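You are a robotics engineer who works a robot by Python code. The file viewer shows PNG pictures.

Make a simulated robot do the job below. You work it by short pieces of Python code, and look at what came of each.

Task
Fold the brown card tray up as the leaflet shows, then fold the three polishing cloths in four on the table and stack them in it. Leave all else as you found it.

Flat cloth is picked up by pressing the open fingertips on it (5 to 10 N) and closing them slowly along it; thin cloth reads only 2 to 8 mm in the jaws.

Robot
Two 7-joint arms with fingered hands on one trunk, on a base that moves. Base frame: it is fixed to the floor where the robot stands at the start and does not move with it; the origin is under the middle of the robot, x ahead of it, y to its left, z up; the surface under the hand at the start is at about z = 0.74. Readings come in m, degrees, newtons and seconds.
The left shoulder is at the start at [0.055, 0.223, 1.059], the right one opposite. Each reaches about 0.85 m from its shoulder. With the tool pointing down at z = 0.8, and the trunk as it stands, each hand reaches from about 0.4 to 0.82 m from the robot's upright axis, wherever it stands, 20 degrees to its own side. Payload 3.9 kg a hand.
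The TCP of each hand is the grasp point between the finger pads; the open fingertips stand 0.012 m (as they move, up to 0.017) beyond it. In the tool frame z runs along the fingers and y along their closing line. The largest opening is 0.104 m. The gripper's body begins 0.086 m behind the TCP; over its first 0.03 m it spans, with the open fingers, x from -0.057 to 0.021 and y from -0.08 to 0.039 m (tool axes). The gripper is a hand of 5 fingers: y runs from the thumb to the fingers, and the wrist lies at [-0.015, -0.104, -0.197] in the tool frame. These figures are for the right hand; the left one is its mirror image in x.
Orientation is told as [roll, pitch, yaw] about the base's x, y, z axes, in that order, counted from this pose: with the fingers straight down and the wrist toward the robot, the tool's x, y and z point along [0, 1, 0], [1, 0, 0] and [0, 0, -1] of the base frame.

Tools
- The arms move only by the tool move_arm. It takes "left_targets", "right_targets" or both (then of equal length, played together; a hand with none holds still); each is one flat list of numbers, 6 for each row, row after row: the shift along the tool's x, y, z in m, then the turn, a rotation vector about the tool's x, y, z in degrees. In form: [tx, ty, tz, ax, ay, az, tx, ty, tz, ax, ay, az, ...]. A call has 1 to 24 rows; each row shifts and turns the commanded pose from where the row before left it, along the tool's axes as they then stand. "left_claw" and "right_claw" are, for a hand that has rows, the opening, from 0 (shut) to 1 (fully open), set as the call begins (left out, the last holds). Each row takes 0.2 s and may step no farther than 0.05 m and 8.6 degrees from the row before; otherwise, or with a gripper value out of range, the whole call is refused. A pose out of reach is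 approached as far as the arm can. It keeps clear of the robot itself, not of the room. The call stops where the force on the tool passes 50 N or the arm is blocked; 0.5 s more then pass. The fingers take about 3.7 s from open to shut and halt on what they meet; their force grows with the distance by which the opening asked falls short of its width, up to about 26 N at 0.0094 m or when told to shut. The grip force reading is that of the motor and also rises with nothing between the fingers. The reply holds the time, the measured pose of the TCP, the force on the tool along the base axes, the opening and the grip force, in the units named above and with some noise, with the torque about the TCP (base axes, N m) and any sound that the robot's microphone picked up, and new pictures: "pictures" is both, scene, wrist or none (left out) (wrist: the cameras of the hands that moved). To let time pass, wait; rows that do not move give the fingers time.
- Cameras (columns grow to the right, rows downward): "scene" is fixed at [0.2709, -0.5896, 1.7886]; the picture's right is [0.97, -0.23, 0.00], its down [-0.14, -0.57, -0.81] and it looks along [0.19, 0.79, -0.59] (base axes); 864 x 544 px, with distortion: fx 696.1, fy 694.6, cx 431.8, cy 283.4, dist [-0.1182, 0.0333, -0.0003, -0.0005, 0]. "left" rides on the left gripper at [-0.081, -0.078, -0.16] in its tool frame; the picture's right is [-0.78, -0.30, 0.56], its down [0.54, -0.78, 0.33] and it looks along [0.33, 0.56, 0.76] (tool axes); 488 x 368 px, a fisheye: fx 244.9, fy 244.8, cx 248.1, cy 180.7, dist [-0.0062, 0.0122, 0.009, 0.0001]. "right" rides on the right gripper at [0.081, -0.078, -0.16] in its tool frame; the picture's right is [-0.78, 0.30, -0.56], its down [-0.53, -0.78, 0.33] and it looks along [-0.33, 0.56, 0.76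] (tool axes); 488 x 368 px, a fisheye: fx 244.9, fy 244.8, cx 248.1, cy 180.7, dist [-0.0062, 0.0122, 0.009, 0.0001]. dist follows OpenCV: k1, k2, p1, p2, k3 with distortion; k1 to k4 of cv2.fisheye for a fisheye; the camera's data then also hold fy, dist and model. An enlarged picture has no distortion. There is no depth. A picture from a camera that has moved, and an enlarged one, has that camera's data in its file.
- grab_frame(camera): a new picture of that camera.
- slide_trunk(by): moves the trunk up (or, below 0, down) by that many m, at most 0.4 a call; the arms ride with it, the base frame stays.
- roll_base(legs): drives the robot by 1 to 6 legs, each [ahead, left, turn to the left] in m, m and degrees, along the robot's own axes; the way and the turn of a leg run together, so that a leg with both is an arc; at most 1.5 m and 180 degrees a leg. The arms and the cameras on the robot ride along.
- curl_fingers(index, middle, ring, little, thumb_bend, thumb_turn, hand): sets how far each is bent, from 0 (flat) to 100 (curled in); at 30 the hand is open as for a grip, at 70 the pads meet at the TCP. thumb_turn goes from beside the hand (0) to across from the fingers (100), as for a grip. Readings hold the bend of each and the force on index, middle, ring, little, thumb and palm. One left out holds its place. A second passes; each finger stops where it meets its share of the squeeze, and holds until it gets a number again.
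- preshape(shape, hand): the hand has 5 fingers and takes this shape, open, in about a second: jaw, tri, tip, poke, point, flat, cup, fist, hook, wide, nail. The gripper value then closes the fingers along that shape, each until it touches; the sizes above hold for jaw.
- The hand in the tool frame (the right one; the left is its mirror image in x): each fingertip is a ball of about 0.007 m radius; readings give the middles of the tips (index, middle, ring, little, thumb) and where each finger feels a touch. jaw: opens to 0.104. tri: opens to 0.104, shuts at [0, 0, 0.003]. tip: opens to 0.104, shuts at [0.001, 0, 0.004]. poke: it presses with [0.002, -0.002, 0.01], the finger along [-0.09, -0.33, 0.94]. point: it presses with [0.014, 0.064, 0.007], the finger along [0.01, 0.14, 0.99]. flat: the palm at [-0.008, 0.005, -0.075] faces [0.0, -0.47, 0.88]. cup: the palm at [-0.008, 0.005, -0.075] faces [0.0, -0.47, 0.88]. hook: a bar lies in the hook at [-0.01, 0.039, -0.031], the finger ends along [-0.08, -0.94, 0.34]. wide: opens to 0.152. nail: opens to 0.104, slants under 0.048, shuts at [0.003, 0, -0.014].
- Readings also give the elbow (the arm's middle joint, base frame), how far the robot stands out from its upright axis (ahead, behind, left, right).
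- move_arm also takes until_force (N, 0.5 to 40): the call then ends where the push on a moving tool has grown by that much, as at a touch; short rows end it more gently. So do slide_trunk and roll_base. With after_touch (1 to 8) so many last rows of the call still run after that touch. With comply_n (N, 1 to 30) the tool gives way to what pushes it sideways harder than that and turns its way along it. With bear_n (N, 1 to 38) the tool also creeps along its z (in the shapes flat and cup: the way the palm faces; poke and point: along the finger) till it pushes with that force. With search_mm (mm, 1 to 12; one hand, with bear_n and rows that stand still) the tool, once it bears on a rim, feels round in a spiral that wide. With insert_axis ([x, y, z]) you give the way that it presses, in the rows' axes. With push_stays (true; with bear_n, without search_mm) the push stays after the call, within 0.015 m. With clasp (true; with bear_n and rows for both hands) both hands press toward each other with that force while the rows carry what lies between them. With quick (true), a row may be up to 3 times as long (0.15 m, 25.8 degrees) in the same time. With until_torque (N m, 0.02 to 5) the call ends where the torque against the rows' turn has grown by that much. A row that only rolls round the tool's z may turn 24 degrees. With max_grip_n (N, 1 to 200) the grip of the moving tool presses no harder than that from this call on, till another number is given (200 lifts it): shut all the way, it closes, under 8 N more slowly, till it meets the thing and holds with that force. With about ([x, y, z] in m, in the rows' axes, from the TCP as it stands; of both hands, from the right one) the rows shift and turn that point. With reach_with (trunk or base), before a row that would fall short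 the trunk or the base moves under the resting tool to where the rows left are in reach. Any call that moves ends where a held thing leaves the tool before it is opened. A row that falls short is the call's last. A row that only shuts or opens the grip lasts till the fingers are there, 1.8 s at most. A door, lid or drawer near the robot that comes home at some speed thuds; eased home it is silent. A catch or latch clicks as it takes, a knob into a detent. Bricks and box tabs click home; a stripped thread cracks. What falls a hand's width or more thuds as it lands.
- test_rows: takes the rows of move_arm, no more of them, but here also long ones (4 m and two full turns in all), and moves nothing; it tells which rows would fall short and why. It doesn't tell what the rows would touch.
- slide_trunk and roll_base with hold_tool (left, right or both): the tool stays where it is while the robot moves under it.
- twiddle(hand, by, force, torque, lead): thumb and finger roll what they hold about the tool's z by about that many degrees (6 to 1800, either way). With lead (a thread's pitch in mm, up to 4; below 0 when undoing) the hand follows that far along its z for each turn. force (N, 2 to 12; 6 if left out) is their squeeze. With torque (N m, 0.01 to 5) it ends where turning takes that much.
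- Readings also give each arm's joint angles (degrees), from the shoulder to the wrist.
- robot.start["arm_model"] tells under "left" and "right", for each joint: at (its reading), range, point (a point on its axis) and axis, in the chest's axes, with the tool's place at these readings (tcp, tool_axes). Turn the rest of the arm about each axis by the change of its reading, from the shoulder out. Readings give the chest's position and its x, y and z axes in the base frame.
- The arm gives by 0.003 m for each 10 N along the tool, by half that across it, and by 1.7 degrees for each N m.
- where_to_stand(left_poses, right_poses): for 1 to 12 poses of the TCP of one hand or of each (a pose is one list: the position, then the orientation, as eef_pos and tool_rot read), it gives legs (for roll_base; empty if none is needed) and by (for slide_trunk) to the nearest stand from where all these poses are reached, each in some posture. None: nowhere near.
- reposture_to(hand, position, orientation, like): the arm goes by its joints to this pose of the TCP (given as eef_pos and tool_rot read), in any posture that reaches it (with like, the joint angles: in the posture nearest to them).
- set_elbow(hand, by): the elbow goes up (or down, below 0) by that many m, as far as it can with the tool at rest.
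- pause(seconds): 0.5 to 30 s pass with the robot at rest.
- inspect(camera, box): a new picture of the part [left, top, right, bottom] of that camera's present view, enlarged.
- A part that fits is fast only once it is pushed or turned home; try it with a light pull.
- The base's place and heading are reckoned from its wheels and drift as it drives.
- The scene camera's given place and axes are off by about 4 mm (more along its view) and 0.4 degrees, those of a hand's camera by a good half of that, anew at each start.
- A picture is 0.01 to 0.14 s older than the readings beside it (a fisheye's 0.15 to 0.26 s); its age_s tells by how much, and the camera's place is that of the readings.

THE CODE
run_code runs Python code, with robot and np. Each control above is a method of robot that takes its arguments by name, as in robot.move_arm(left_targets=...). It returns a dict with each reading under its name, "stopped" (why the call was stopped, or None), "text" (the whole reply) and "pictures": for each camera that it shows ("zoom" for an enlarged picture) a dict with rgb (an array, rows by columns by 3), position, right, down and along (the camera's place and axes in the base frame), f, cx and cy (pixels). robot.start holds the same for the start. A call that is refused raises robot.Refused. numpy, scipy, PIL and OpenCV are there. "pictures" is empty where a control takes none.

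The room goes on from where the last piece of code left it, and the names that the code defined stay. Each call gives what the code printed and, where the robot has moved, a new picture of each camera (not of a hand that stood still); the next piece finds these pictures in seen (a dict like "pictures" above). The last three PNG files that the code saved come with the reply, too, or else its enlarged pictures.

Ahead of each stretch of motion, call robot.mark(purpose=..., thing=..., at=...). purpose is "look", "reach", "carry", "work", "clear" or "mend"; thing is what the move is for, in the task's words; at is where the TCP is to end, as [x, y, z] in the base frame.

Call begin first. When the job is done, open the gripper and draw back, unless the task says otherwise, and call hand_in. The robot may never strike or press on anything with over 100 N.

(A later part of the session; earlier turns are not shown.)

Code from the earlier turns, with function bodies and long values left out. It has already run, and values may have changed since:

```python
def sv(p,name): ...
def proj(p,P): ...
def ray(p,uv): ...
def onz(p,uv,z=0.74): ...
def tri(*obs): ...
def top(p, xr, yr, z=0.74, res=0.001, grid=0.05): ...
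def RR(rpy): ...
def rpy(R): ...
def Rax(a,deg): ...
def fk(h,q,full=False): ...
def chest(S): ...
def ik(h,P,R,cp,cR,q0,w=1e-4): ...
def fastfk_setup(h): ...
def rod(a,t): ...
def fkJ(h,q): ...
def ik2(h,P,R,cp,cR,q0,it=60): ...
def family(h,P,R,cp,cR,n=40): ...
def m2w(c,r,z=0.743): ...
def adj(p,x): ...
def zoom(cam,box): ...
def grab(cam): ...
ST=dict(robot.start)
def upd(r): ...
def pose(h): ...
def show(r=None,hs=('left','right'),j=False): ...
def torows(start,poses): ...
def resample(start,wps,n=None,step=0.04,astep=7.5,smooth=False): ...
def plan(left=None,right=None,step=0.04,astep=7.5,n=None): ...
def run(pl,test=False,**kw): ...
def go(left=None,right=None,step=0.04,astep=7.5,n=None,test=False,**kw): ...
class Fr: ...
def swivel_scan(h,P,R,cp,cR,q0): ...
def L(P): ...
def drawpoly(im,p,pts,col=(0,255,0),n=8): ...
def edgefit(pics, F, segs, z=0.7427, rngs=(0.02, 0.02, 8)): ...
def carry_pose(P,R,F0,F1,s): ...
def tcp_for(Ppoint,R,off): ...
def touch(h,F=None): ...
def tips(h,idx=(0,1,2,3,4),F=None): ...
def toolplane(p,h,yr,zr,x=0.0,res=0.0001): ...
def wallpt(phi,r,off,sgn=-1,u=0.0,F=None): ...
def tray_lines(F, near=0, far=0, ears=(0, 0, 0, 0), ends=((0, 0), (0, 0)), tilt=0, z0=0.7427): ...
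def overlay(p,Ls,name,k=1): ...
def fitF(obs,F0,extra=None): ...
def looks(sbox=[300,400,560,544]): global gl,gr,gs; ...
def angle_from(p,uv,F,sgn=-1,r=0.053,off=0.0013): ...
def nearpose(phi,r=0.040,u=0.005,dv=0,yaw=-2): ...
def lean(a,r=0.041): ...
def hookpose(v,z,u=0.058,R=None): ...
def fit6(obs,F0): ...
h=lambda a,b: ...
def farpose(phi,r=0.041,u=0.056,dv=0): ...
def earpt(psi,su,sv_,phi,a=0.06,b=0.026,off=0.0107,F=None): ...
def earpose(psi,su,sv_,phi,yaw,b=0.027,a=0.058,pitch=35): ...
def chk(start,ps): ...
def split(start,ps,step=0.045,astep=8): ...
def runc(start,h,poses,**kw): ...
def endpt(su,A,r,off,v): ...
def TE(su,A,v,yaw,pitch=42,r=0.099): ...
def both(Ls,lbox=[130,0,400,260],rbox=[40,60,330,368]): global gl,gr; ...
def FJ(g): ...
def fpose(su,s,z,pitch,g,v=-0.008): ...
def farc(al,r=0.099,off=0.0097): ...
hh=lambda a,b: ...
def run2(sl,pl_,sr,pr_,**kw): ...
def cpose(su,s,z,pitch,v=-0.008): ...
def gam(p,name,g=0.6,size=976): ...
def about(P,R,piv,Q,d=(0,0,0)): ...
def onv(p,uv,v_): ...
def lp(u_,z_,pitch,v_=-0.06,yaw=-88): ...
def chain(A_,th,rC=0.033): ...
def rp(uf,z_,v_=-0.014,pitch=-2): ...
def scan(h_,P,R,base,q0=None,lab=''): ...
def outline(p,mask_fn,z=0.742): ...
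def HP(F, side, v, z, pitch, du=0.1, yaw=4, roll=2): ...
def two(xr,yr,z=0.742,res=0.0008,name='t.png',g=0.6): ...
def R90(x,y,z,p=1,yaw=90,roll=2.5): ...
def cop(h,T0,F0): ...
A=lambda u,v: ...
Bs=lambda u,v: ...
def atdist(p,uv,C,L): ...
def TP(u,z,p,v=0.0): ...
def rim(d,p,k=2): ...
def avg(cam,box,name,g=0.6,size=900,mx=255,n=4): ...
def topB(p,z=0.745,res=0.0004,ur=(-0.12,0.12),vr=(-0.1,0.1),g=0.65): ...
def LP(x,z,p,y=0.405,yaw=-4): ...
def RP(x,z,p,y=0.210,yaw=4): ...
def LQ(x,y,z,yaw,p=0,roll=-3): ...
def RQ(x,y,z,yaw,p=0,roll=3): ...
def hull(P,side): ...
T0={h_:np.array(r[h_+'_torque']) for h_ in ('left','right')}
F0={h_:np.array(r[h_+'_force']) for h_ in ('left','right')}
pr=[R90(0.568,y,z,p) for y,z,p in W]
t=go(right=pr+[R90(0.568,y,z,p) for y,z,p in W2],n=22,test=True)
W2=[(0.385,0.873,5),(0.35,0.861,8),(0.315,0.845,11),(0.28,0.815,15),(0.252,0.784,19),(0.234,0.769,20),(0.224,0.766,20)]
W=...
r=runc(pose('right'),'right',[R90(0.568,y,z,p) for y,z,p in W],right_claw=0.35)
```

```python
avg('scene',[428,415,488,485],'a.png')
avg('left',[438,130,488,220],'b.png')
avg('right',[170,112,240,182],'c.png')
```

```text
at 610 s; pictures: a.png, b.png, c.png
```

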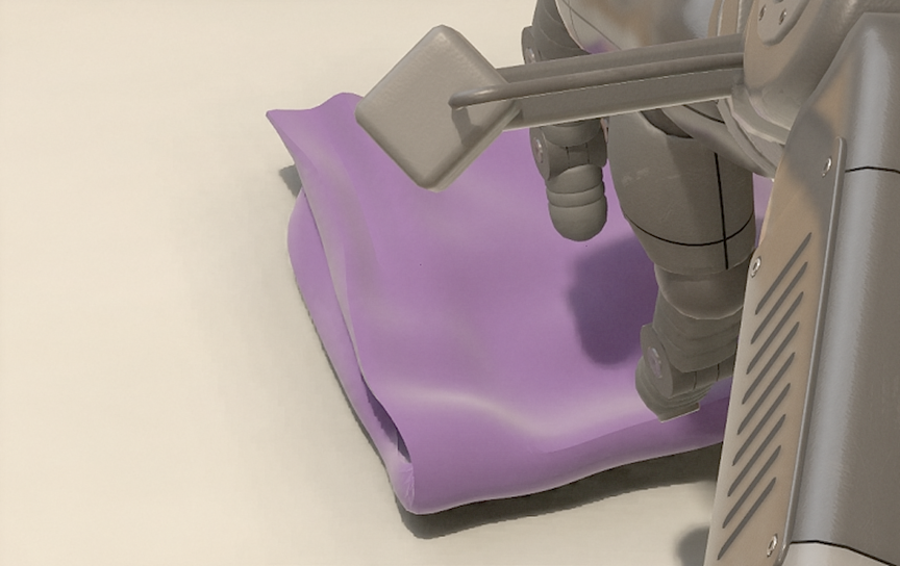

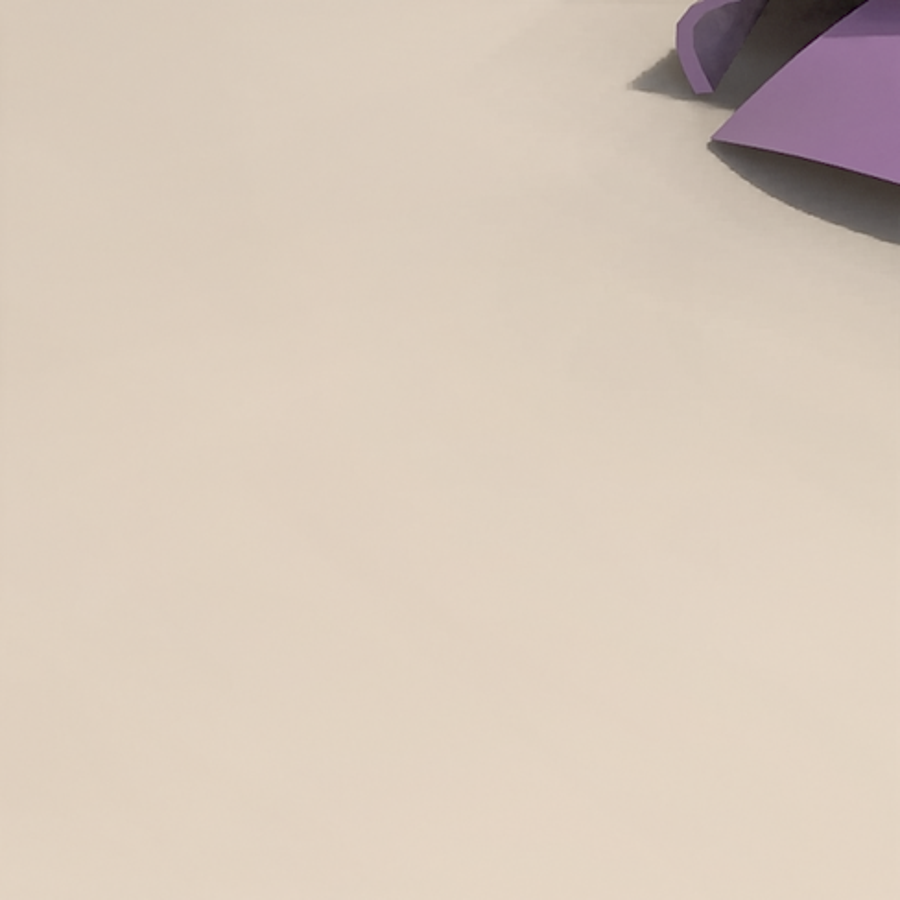

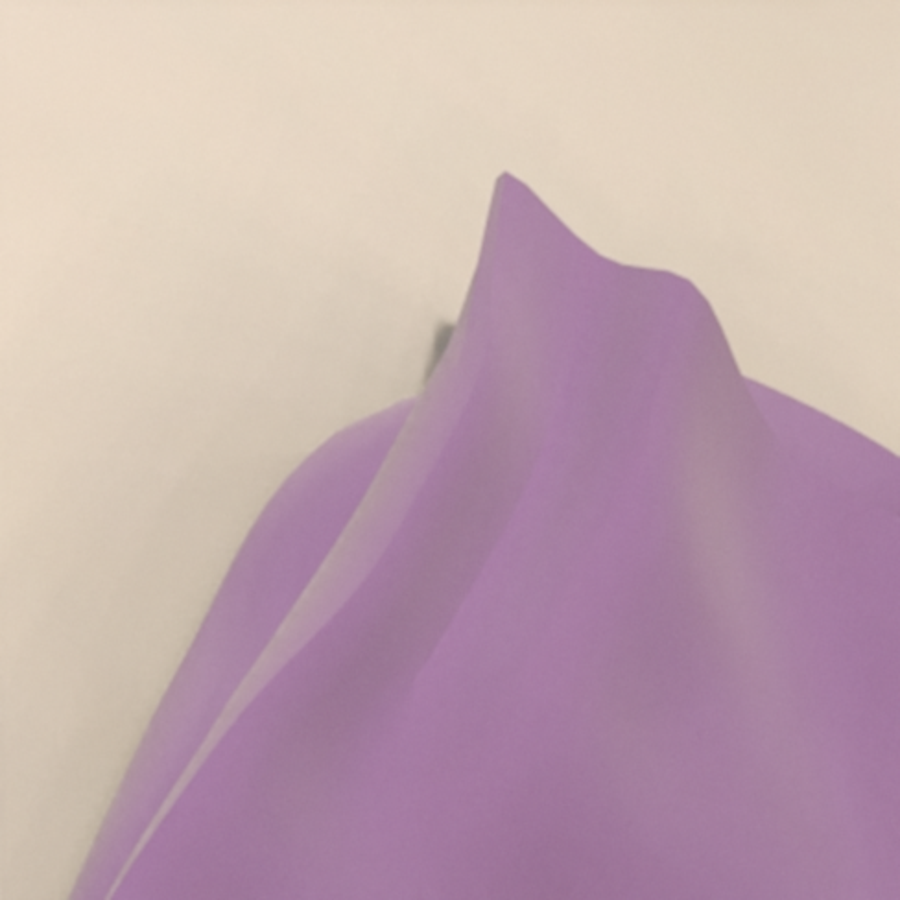

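```python
robot.mark(purpose='reach',thing='purple polishing cloth',at=[0.563,0.2135,0.756])
r=go(right=[R90(0.564,0.2135,0.78,2.2),R90(0.563,0.2135,0.762,2.2)],n=4); show(r,('right',))
T0['right']=np.array(r['right_torque']); F0['right']=np.array(r['right_force'])
r=robot.move_arm(right_targets=[0]*24,bear_n=5); upd(r); show(r,('right',))
print(cop('right',T0['right'],F0['right']))
avg('right',[140,130,330,320],'b.png')
```

```text
> right joints allow a turn about the tool's z of: [200.0, -110.0]
right t 611.4 [0.5629, 0.2135, 0.7617] [2.5, -2.2, 90.1] F [-0.2, -0.1, 0.7] gap 0.0372 ff [0.0, 0.0, 0.0, 0.0, 0.0, 0.1]
  > right joints allow a turn about the tool's z of: [200.0, -110.0]
right t 612.7 [0.5624, 0.2142, 0.7552] [2.4, -2.3, 90.1] F [-0.3, 0.2, 2.4] gap 0.0374 ff [0.1, 0.0, 0.0, 0.0, 0.0, 0.0]
(np.float64(1.7), 'cop x,y', array([-0.0421, -0.0115]))
at 613 s; pictures: scene, right, b.png
```

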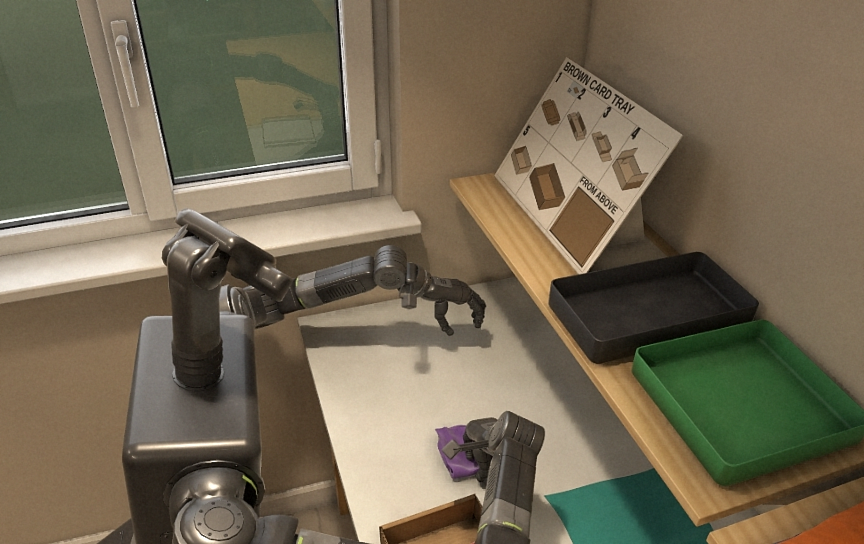

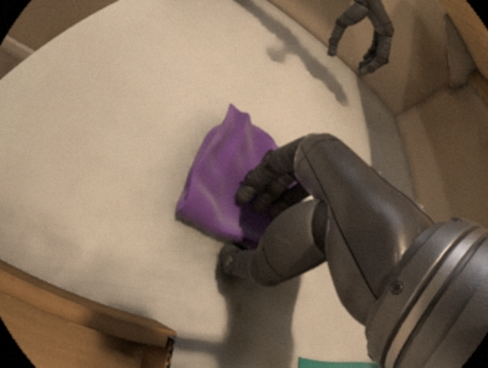

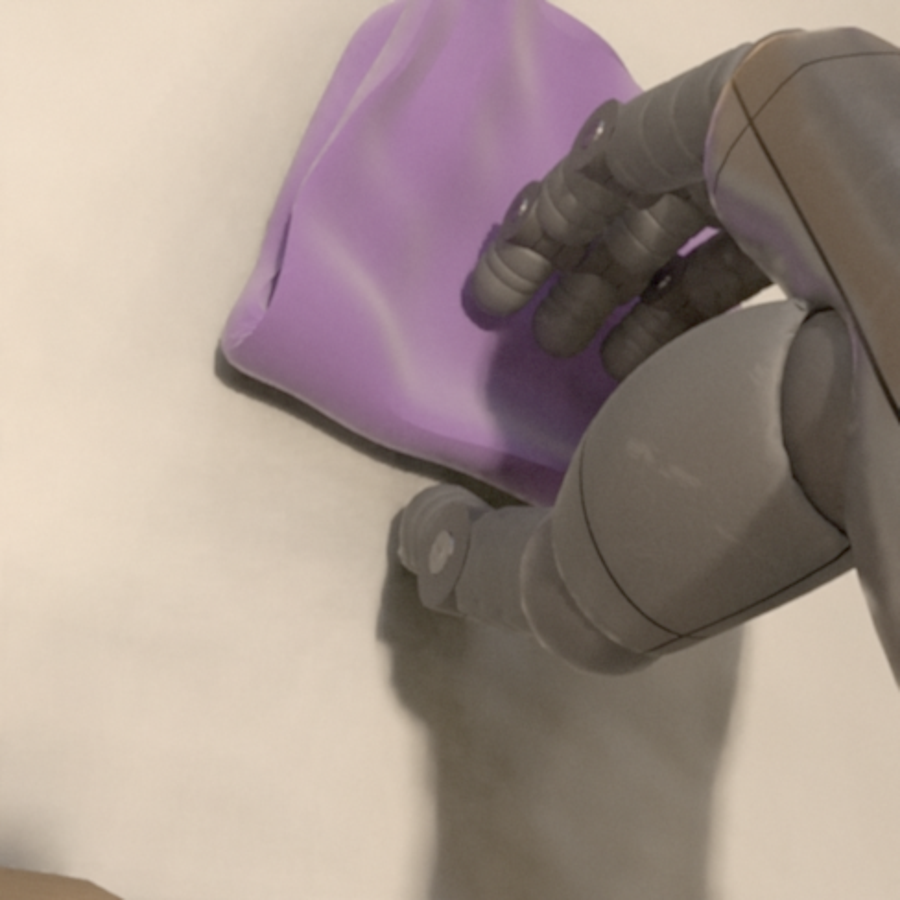

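```python
r=robot.move_arm(right_targets=[0]*12,bear_n=5); upd(r); show(r,('right',))
print(cop('right',T0['right'],F0['right']))
p=grab('right')
tp=np.array(ST['right_fingertips']); P,Rm=pose('right'); print(np.round(P+tp@Rm.T,4))
two((0.48,0.66),(0.16,0.34),z=0.748,res=0.0004)
```

```text
> right joints allow a turn about the tool's z of: [200.0, -110.0]
right t 613.6 [0.5626, 0.2145, 0.7545] [2.3, -2.4, 90.1] F [-0.3, 0.4, 4.3] gap 0.037 ff [0.0, 0.0, 0.0, 0.0, 0.0, 0.1]
(np.float64(3.6), 'cop x,y', array([-0.0254,  0.0224]))
[[0.556  0.2393 0.7516]
 [0.5733 0.2394 0.7518]
 [0.5893 0.2402 0.7549]
 [0.6044 0.2416 0.7657]
 [0.5631 0.1888 0.7496]]
at 614 s; pictures: scene, t.png
```

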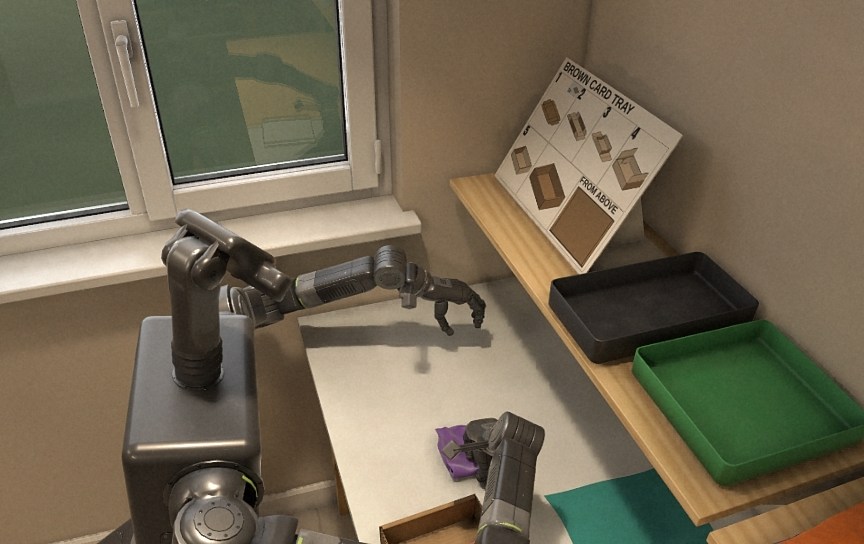

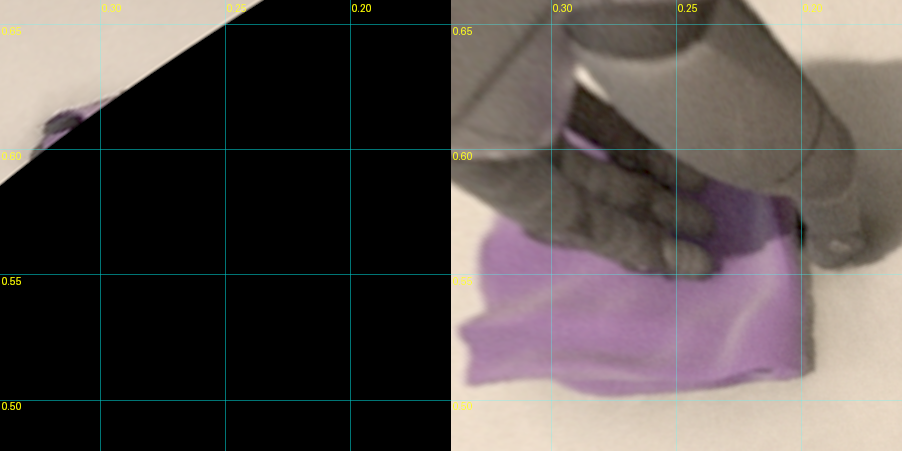

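```python
r=robot.move_arm(right_targets=[0]*54,bear_n=4.5,right_claw=0); upd(r); show(r,('right',)); print(r['stopped'])
print(np.round(ST['right_fingertips'],4).tolist())
avg('right',[140,130,330,320],'b.png'); avg('scene',[420,405,520,505],'a.png')
```

```text
> right joints allow a turn about the tool's z of: [200.0, -110.0]
right t 617.6 [0.5625, 0.2148, 0.7554] [2.4, -2.3, 90.1] F [-0.6, 0.4, 4.8] gap 0.0 ff [0.0, 0.0, 0.1, 0.0, 0.1, 0.1]
None
[[0.0076, 0.0073, 0.005], [-0.0095, 0.009, 0.003], [-0.027, 0.0021, 0.0003], [-0.0428, 0.0041, -0.0136], [0.0018, -0.0073, 0.0033]]
at 618 s; pictures: scene, right, b.png, a.png
```

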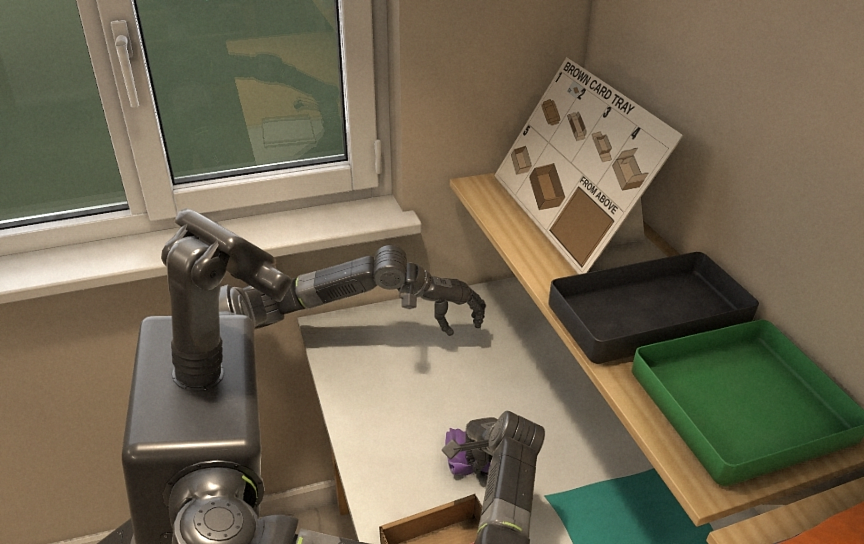

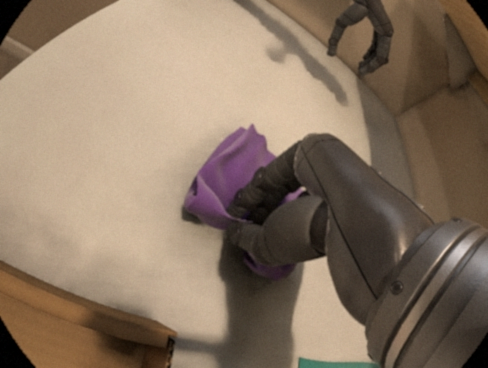

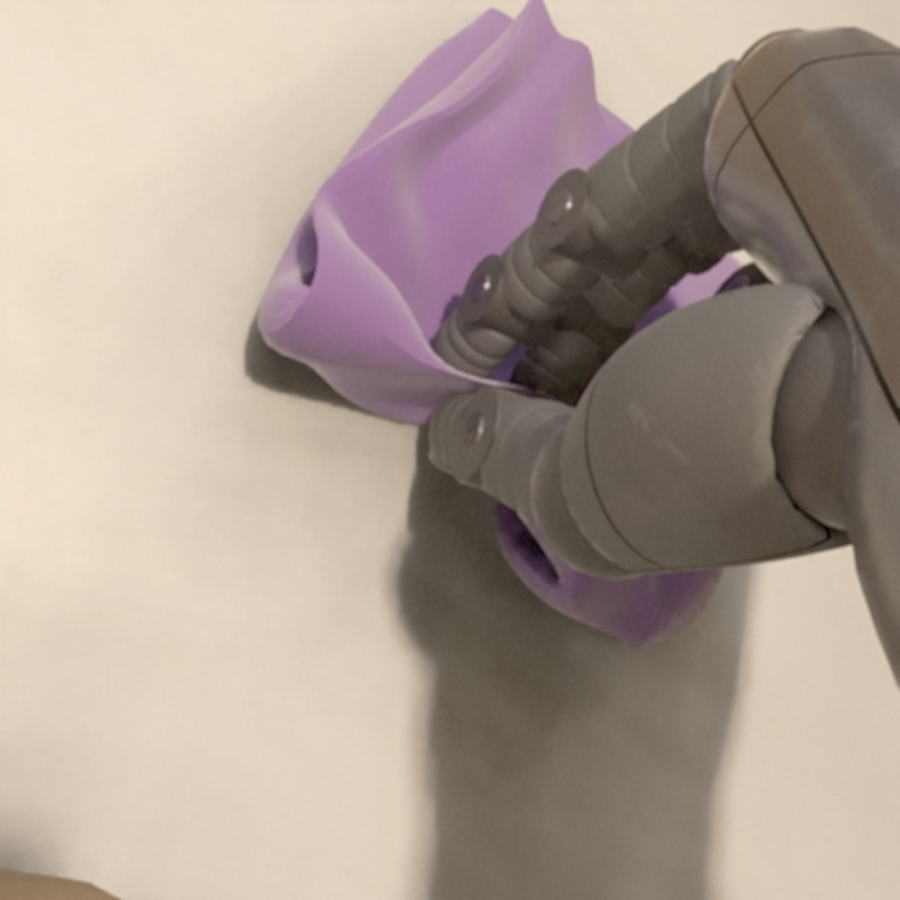

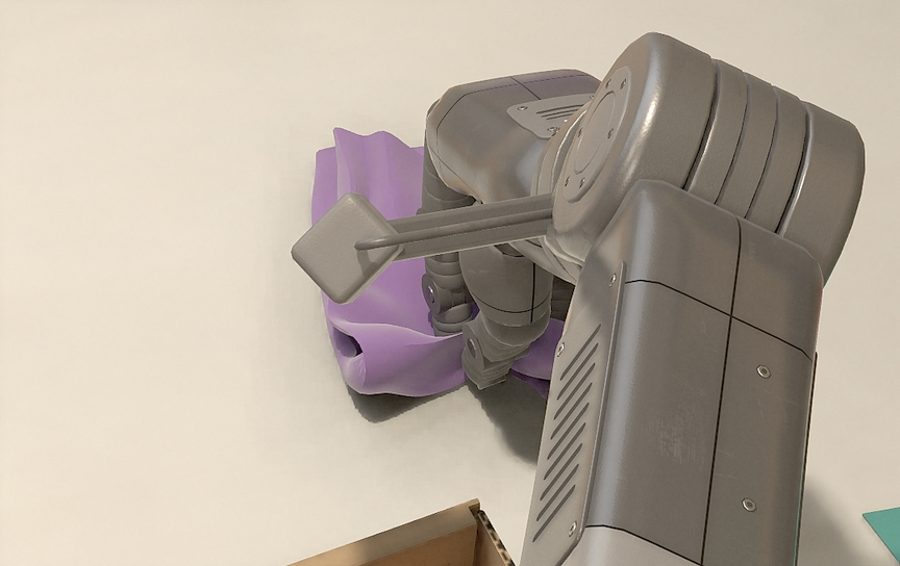

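```python
pr=[R90(0.562,0.214,0.80,2),R90(0.55,0.21,0.855,1),R90(0.51,0.198,0.893,0,94),TP(0.18,0.90,0,-0.002)]
print(pr[-1][0])
W3=[(0.14,0.892,2),(0.10,0.88,4),(0.06,0.857,6),(0.03,0.832,8),(0.0,0.803,10),(-0.036,0.779,12)]
t=go(right=pr+[TP(u,z,p,-0.002) for u,z,p in W3],n=24,test=True)
robot.mark(purpose='carry',thing='purple polishing cloth',at=list(np.round(pr[-1][0],3)))
if 'every row' in t['text']:
    r=go(right=pr,n=12); show(r,('right',))
    avg('scene',[370,400,530,544],'a.png'); avg('right',[100,120,348,368],'b.png')
```

```text
[0.433 0.168 0.9  ]
24 rows; test: every row is in reach
right fingertips at the last pose, as now bent (base frame): [[0.455, -0.04, 0.775], [0.473, -0.035, 0.777], [0.491, -0.04, 0.778], [0.506, -0.038, 0.791], [0.463, -0.053, 0.774]]
  > right joints allow a turn about the tool's z of: [190.0, -170.0]
right t 620.4 [0.4334, 0.1672, 0.8992] [2.3, 0.1, 98.5] F [-0.7, 0.1, 0.2] gap 0.0 ff [0.1, 0.1, 0.1, 0.1, 0.0, 0.0]
at 622 s; pictures: scene, right, a.png, b.png
```

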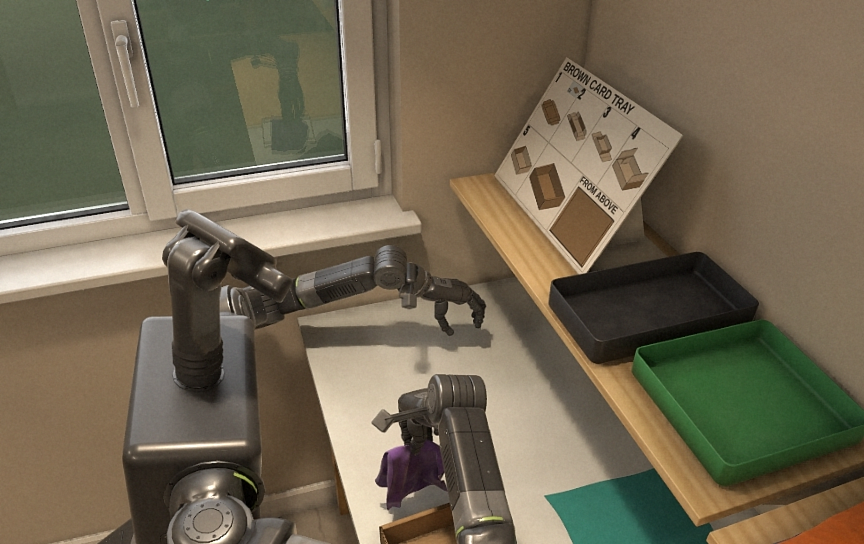

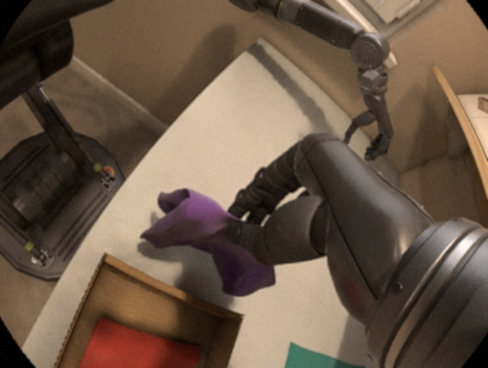

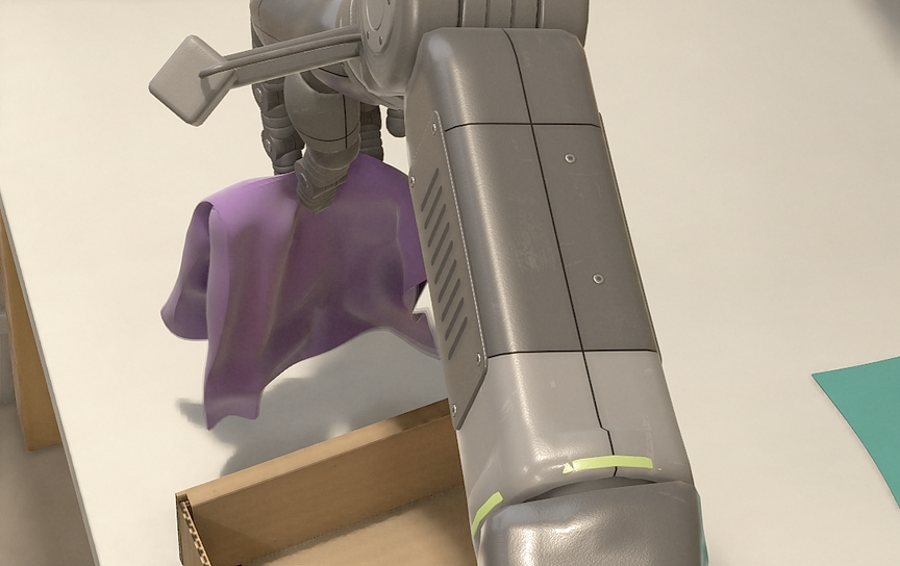

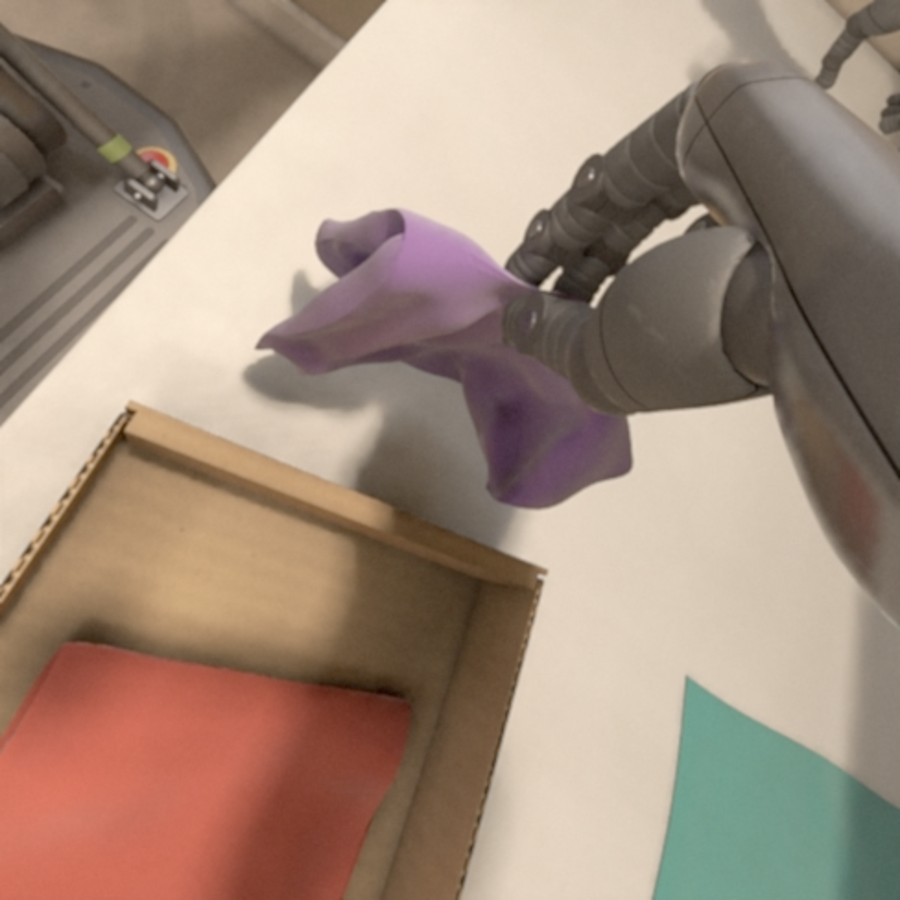

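```python
p=grab('right')
im=topB(p,0.797,res=0.0004,ur=(-0.05,0.23),vr=(-0.12,0.12))
im2=topB(p,0.752,res=0.0004,ur=(-0.05,0.23),vr=(-0.12,0.12))
print(type(im))
from PIL import Image
a=np.hstack([np.array(im),np.array(im2)]); Image.fromarray(a).save('t.png')
```

```text
<class 'PIL.Image.Image'>
at 622 s; pictures: t.png
```

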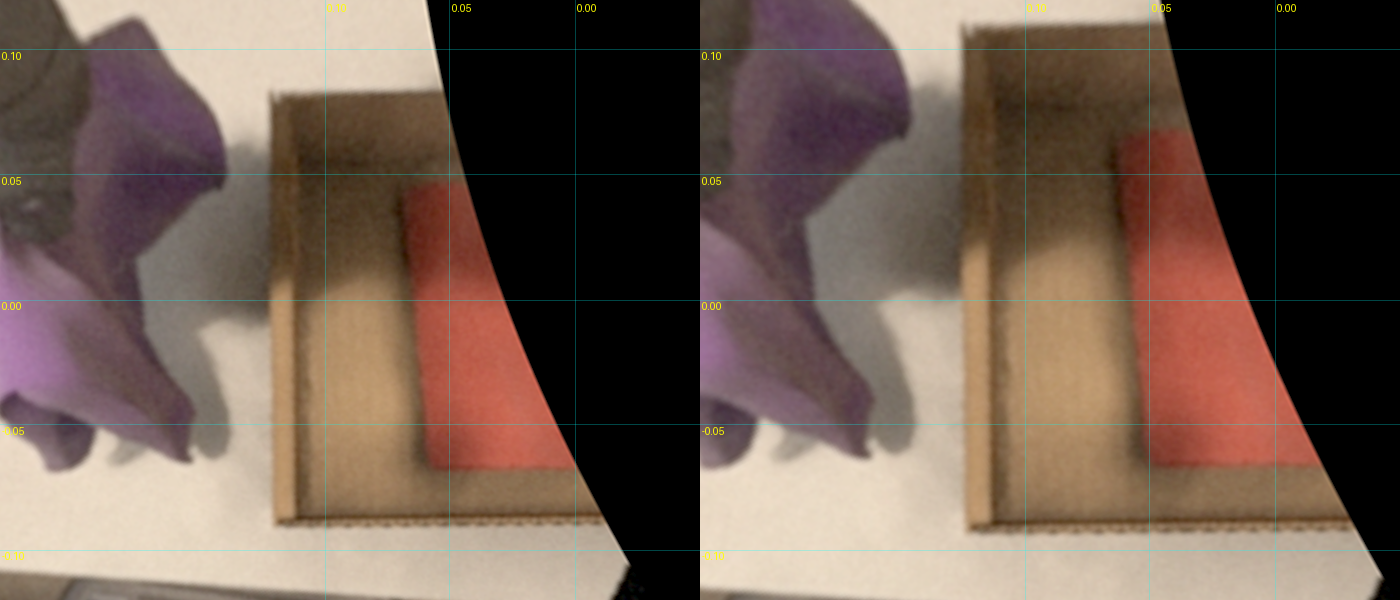

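```python
W3=[(0.145,0.892,2),(0.108,0.88,4),(0.068,0.859,6),(0.036,0.836,8),(0.004,0.808,10),(-0.02,0.787,11),(-0.031,0.778,12)]
pr=[TP(u,z,p,-0.002) for u,z,p in W3]
robot.mark(purpose='carry',thing='purple polishing cloth',at=list(np.round(pr[-1][0],3)))
r=go(right=pr,n=16); show(r,('right',))
p=grab('right')
a=np.hstack([np.array(topB(p,0.797,res=0.0004,ur=(-0.12,0.14),vr=(-0.11,0.11))),np.array(topB(p,0.76,res=0.0004,ur=(-0.12,0.14),vr=(-0.11,0.11)))]); Image.fromarray(a).save('t.png')
avg('right',[100,60,360,320],'b.png'); avg('scene',[370,464,520,544],'a.png')
```

```text
> right joints allow a turn about the tool's z of: [190.0, -140.0]
right t 626.6 [0.4645, -0.0408, 0.7778] [1.8, -12.0, 98.6] F [-0.4, 0.5, 0.8] gap 0.0 ff [0.1, 0.0, 0.0, 0.0, 0.1, 0.0]
at 627 s; pictures: scene, right, t.png, b.png, a.png
```

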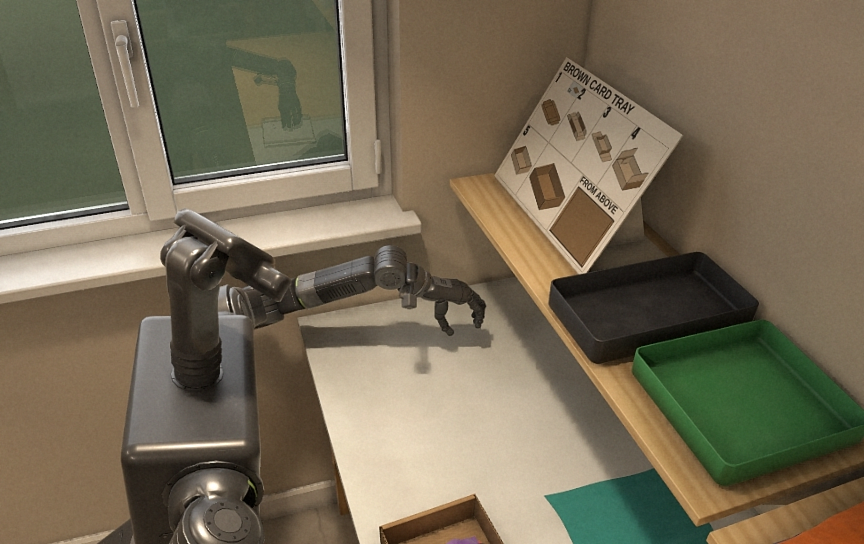

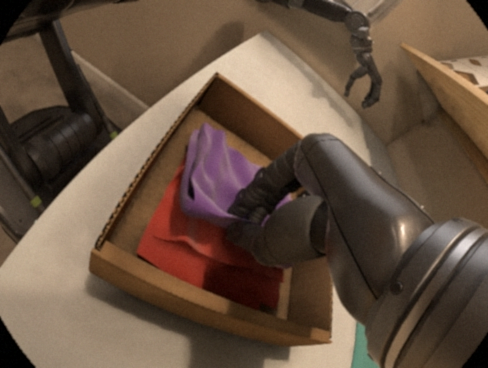

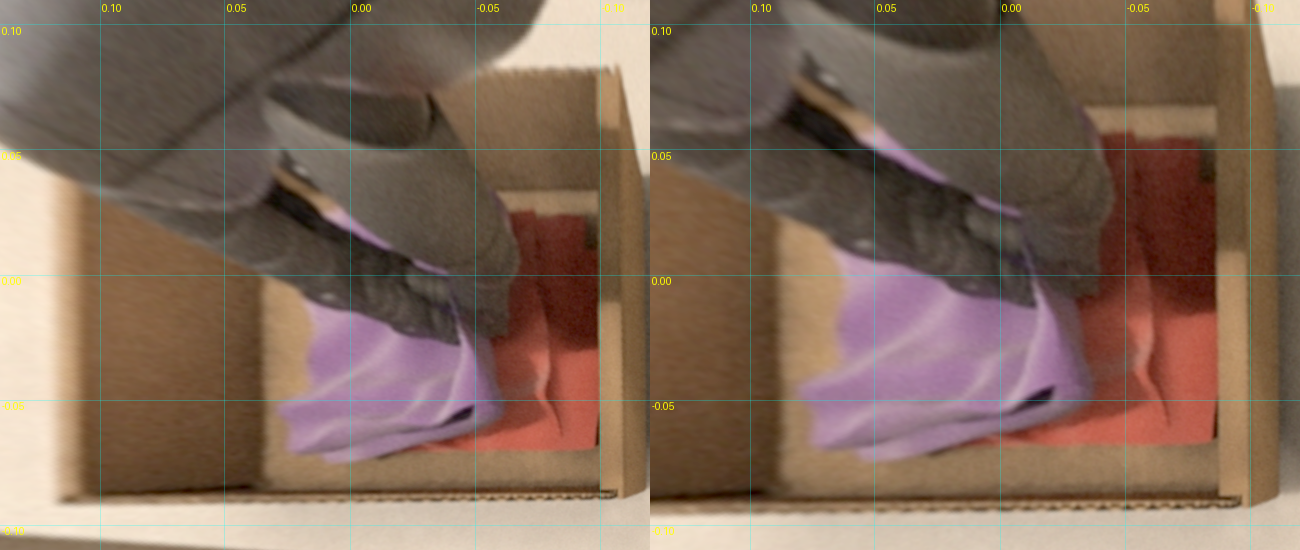

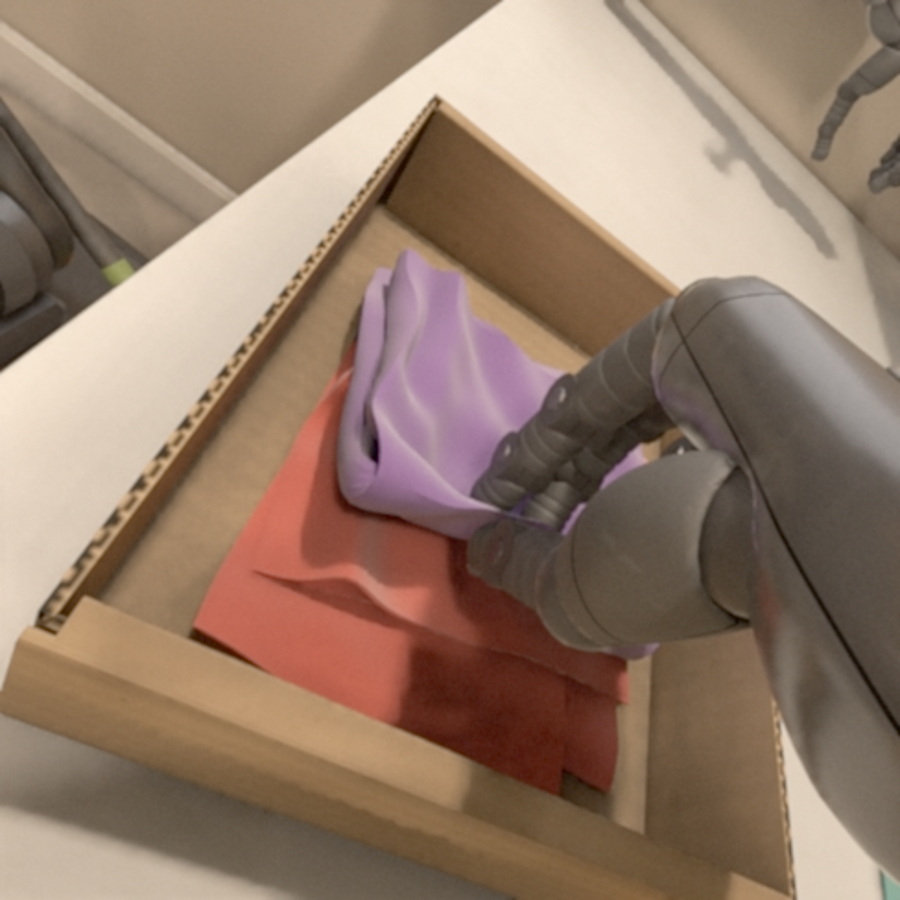

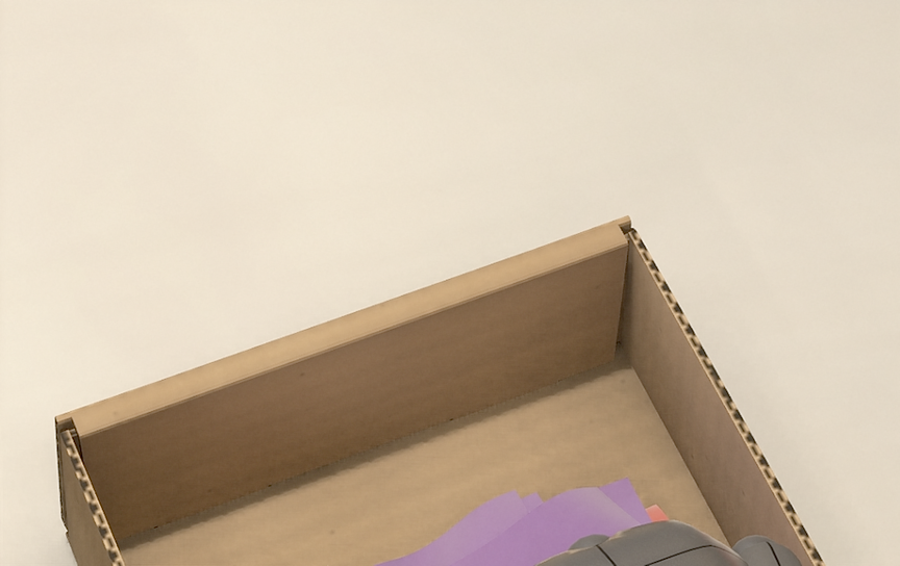

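```python
pr=[TP(-0.037,0.776,9,-0.002),TP(-0.044,0.775,6,-0.002)]
r=runc(pose('right'),'right',pr); show(r,('right',))
p=grab('right')
a=np.hstack([np.array(topB(p,0.797,res=0.0004,ur=(-0.12,0.14),vr=(-0.11,0.11))),np.array(topB(p,0.76,res=0.0004,ur=(-0.12,0.14),vr=(-0.11,0.11)))]); Image.fromarray(a).save('t.png')
avg('right',[100,60,360,320],'b.png')
```

```text
> right joints allow a turn about the tool's z of: [190.0, -140.0]
right t 627.4 [0.4657, -0.0534, 0.7753] [2.0, -6.0, 98.5] F [-0.7, 0.3, 0.5] gap 0.0 ff [0.1, 0.1, 0.0, 0.1, 0.0, 0.0]
at 627 s; pictures: scene, right, t.png, b.png
```

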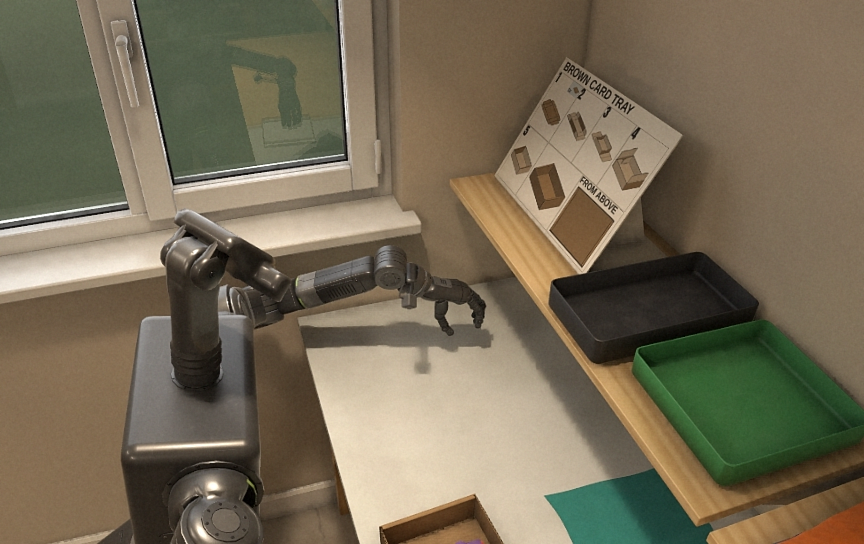

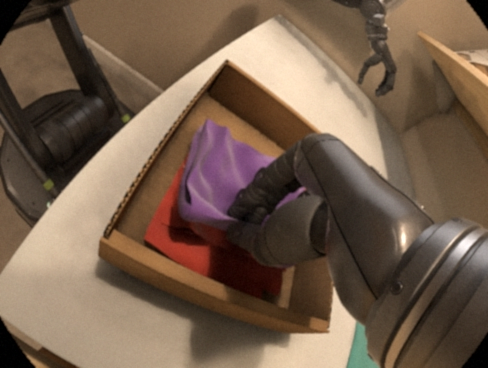

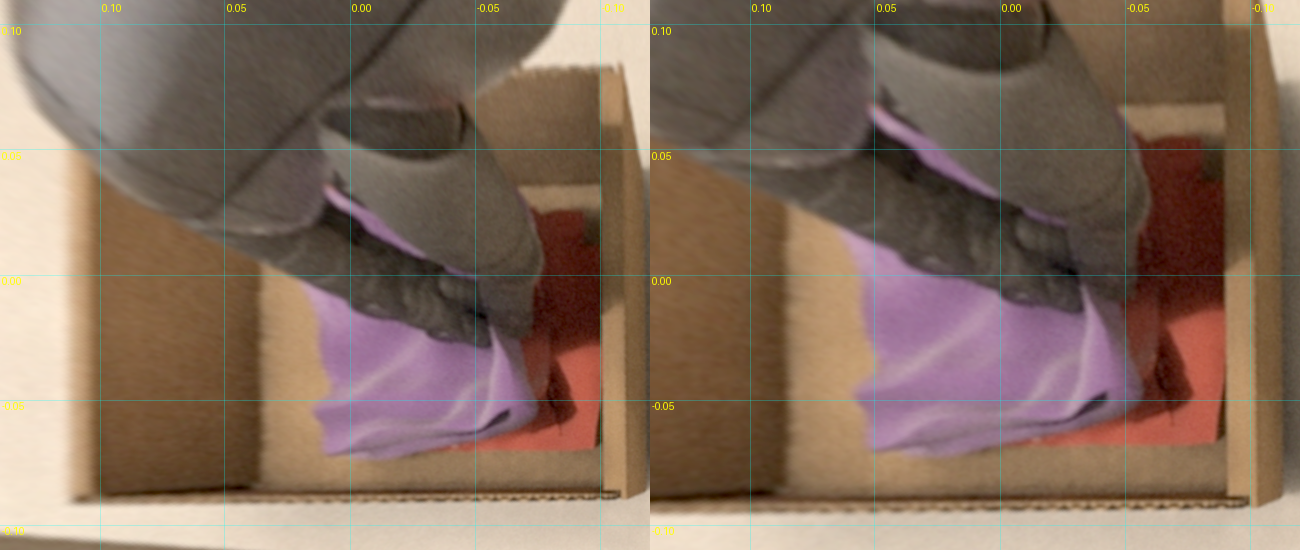

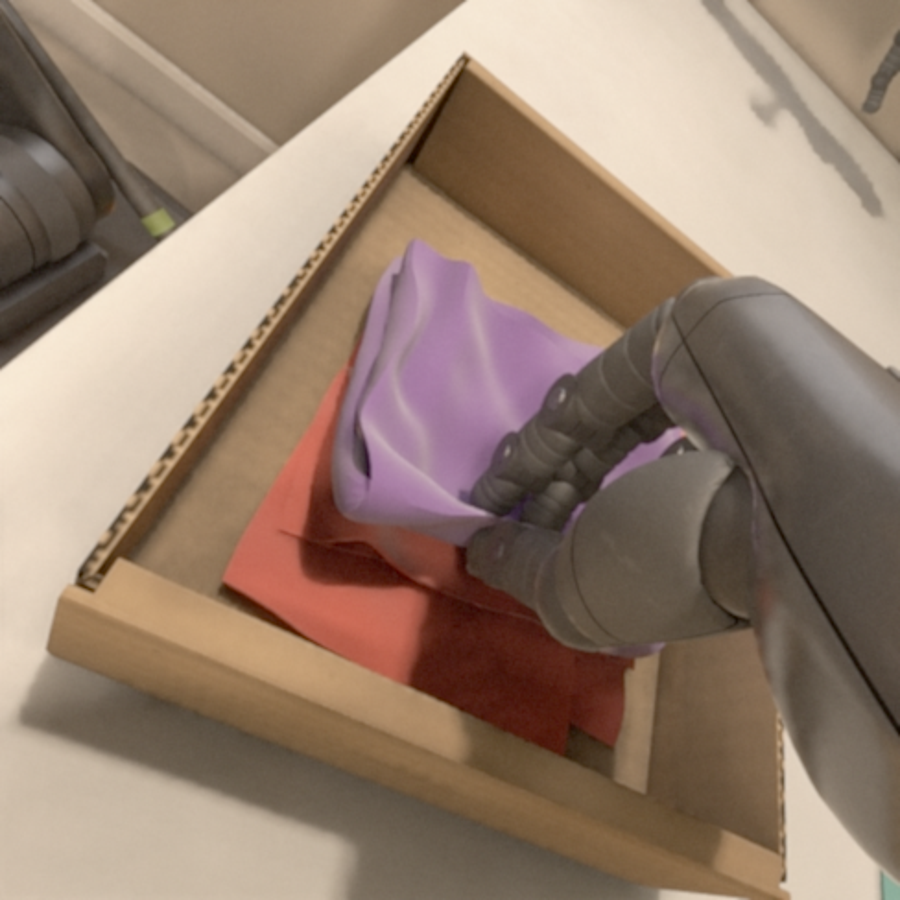

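```python
avg('right',[235,235,305,305],'b.png',g=0.45,n=8)
avg('right',[135,200,215,280],'a.png',g=0.5,n=8)
p=grab('right')
Image.fromarray(np.array(topB(p,0.748,res=0.00025,ur=(-0.11,0.0),vr=(-0.09,0.10),g=0.45))).save('t.png')
```

```text
at 627 s; pictures: b.png, a.png, t.png
```

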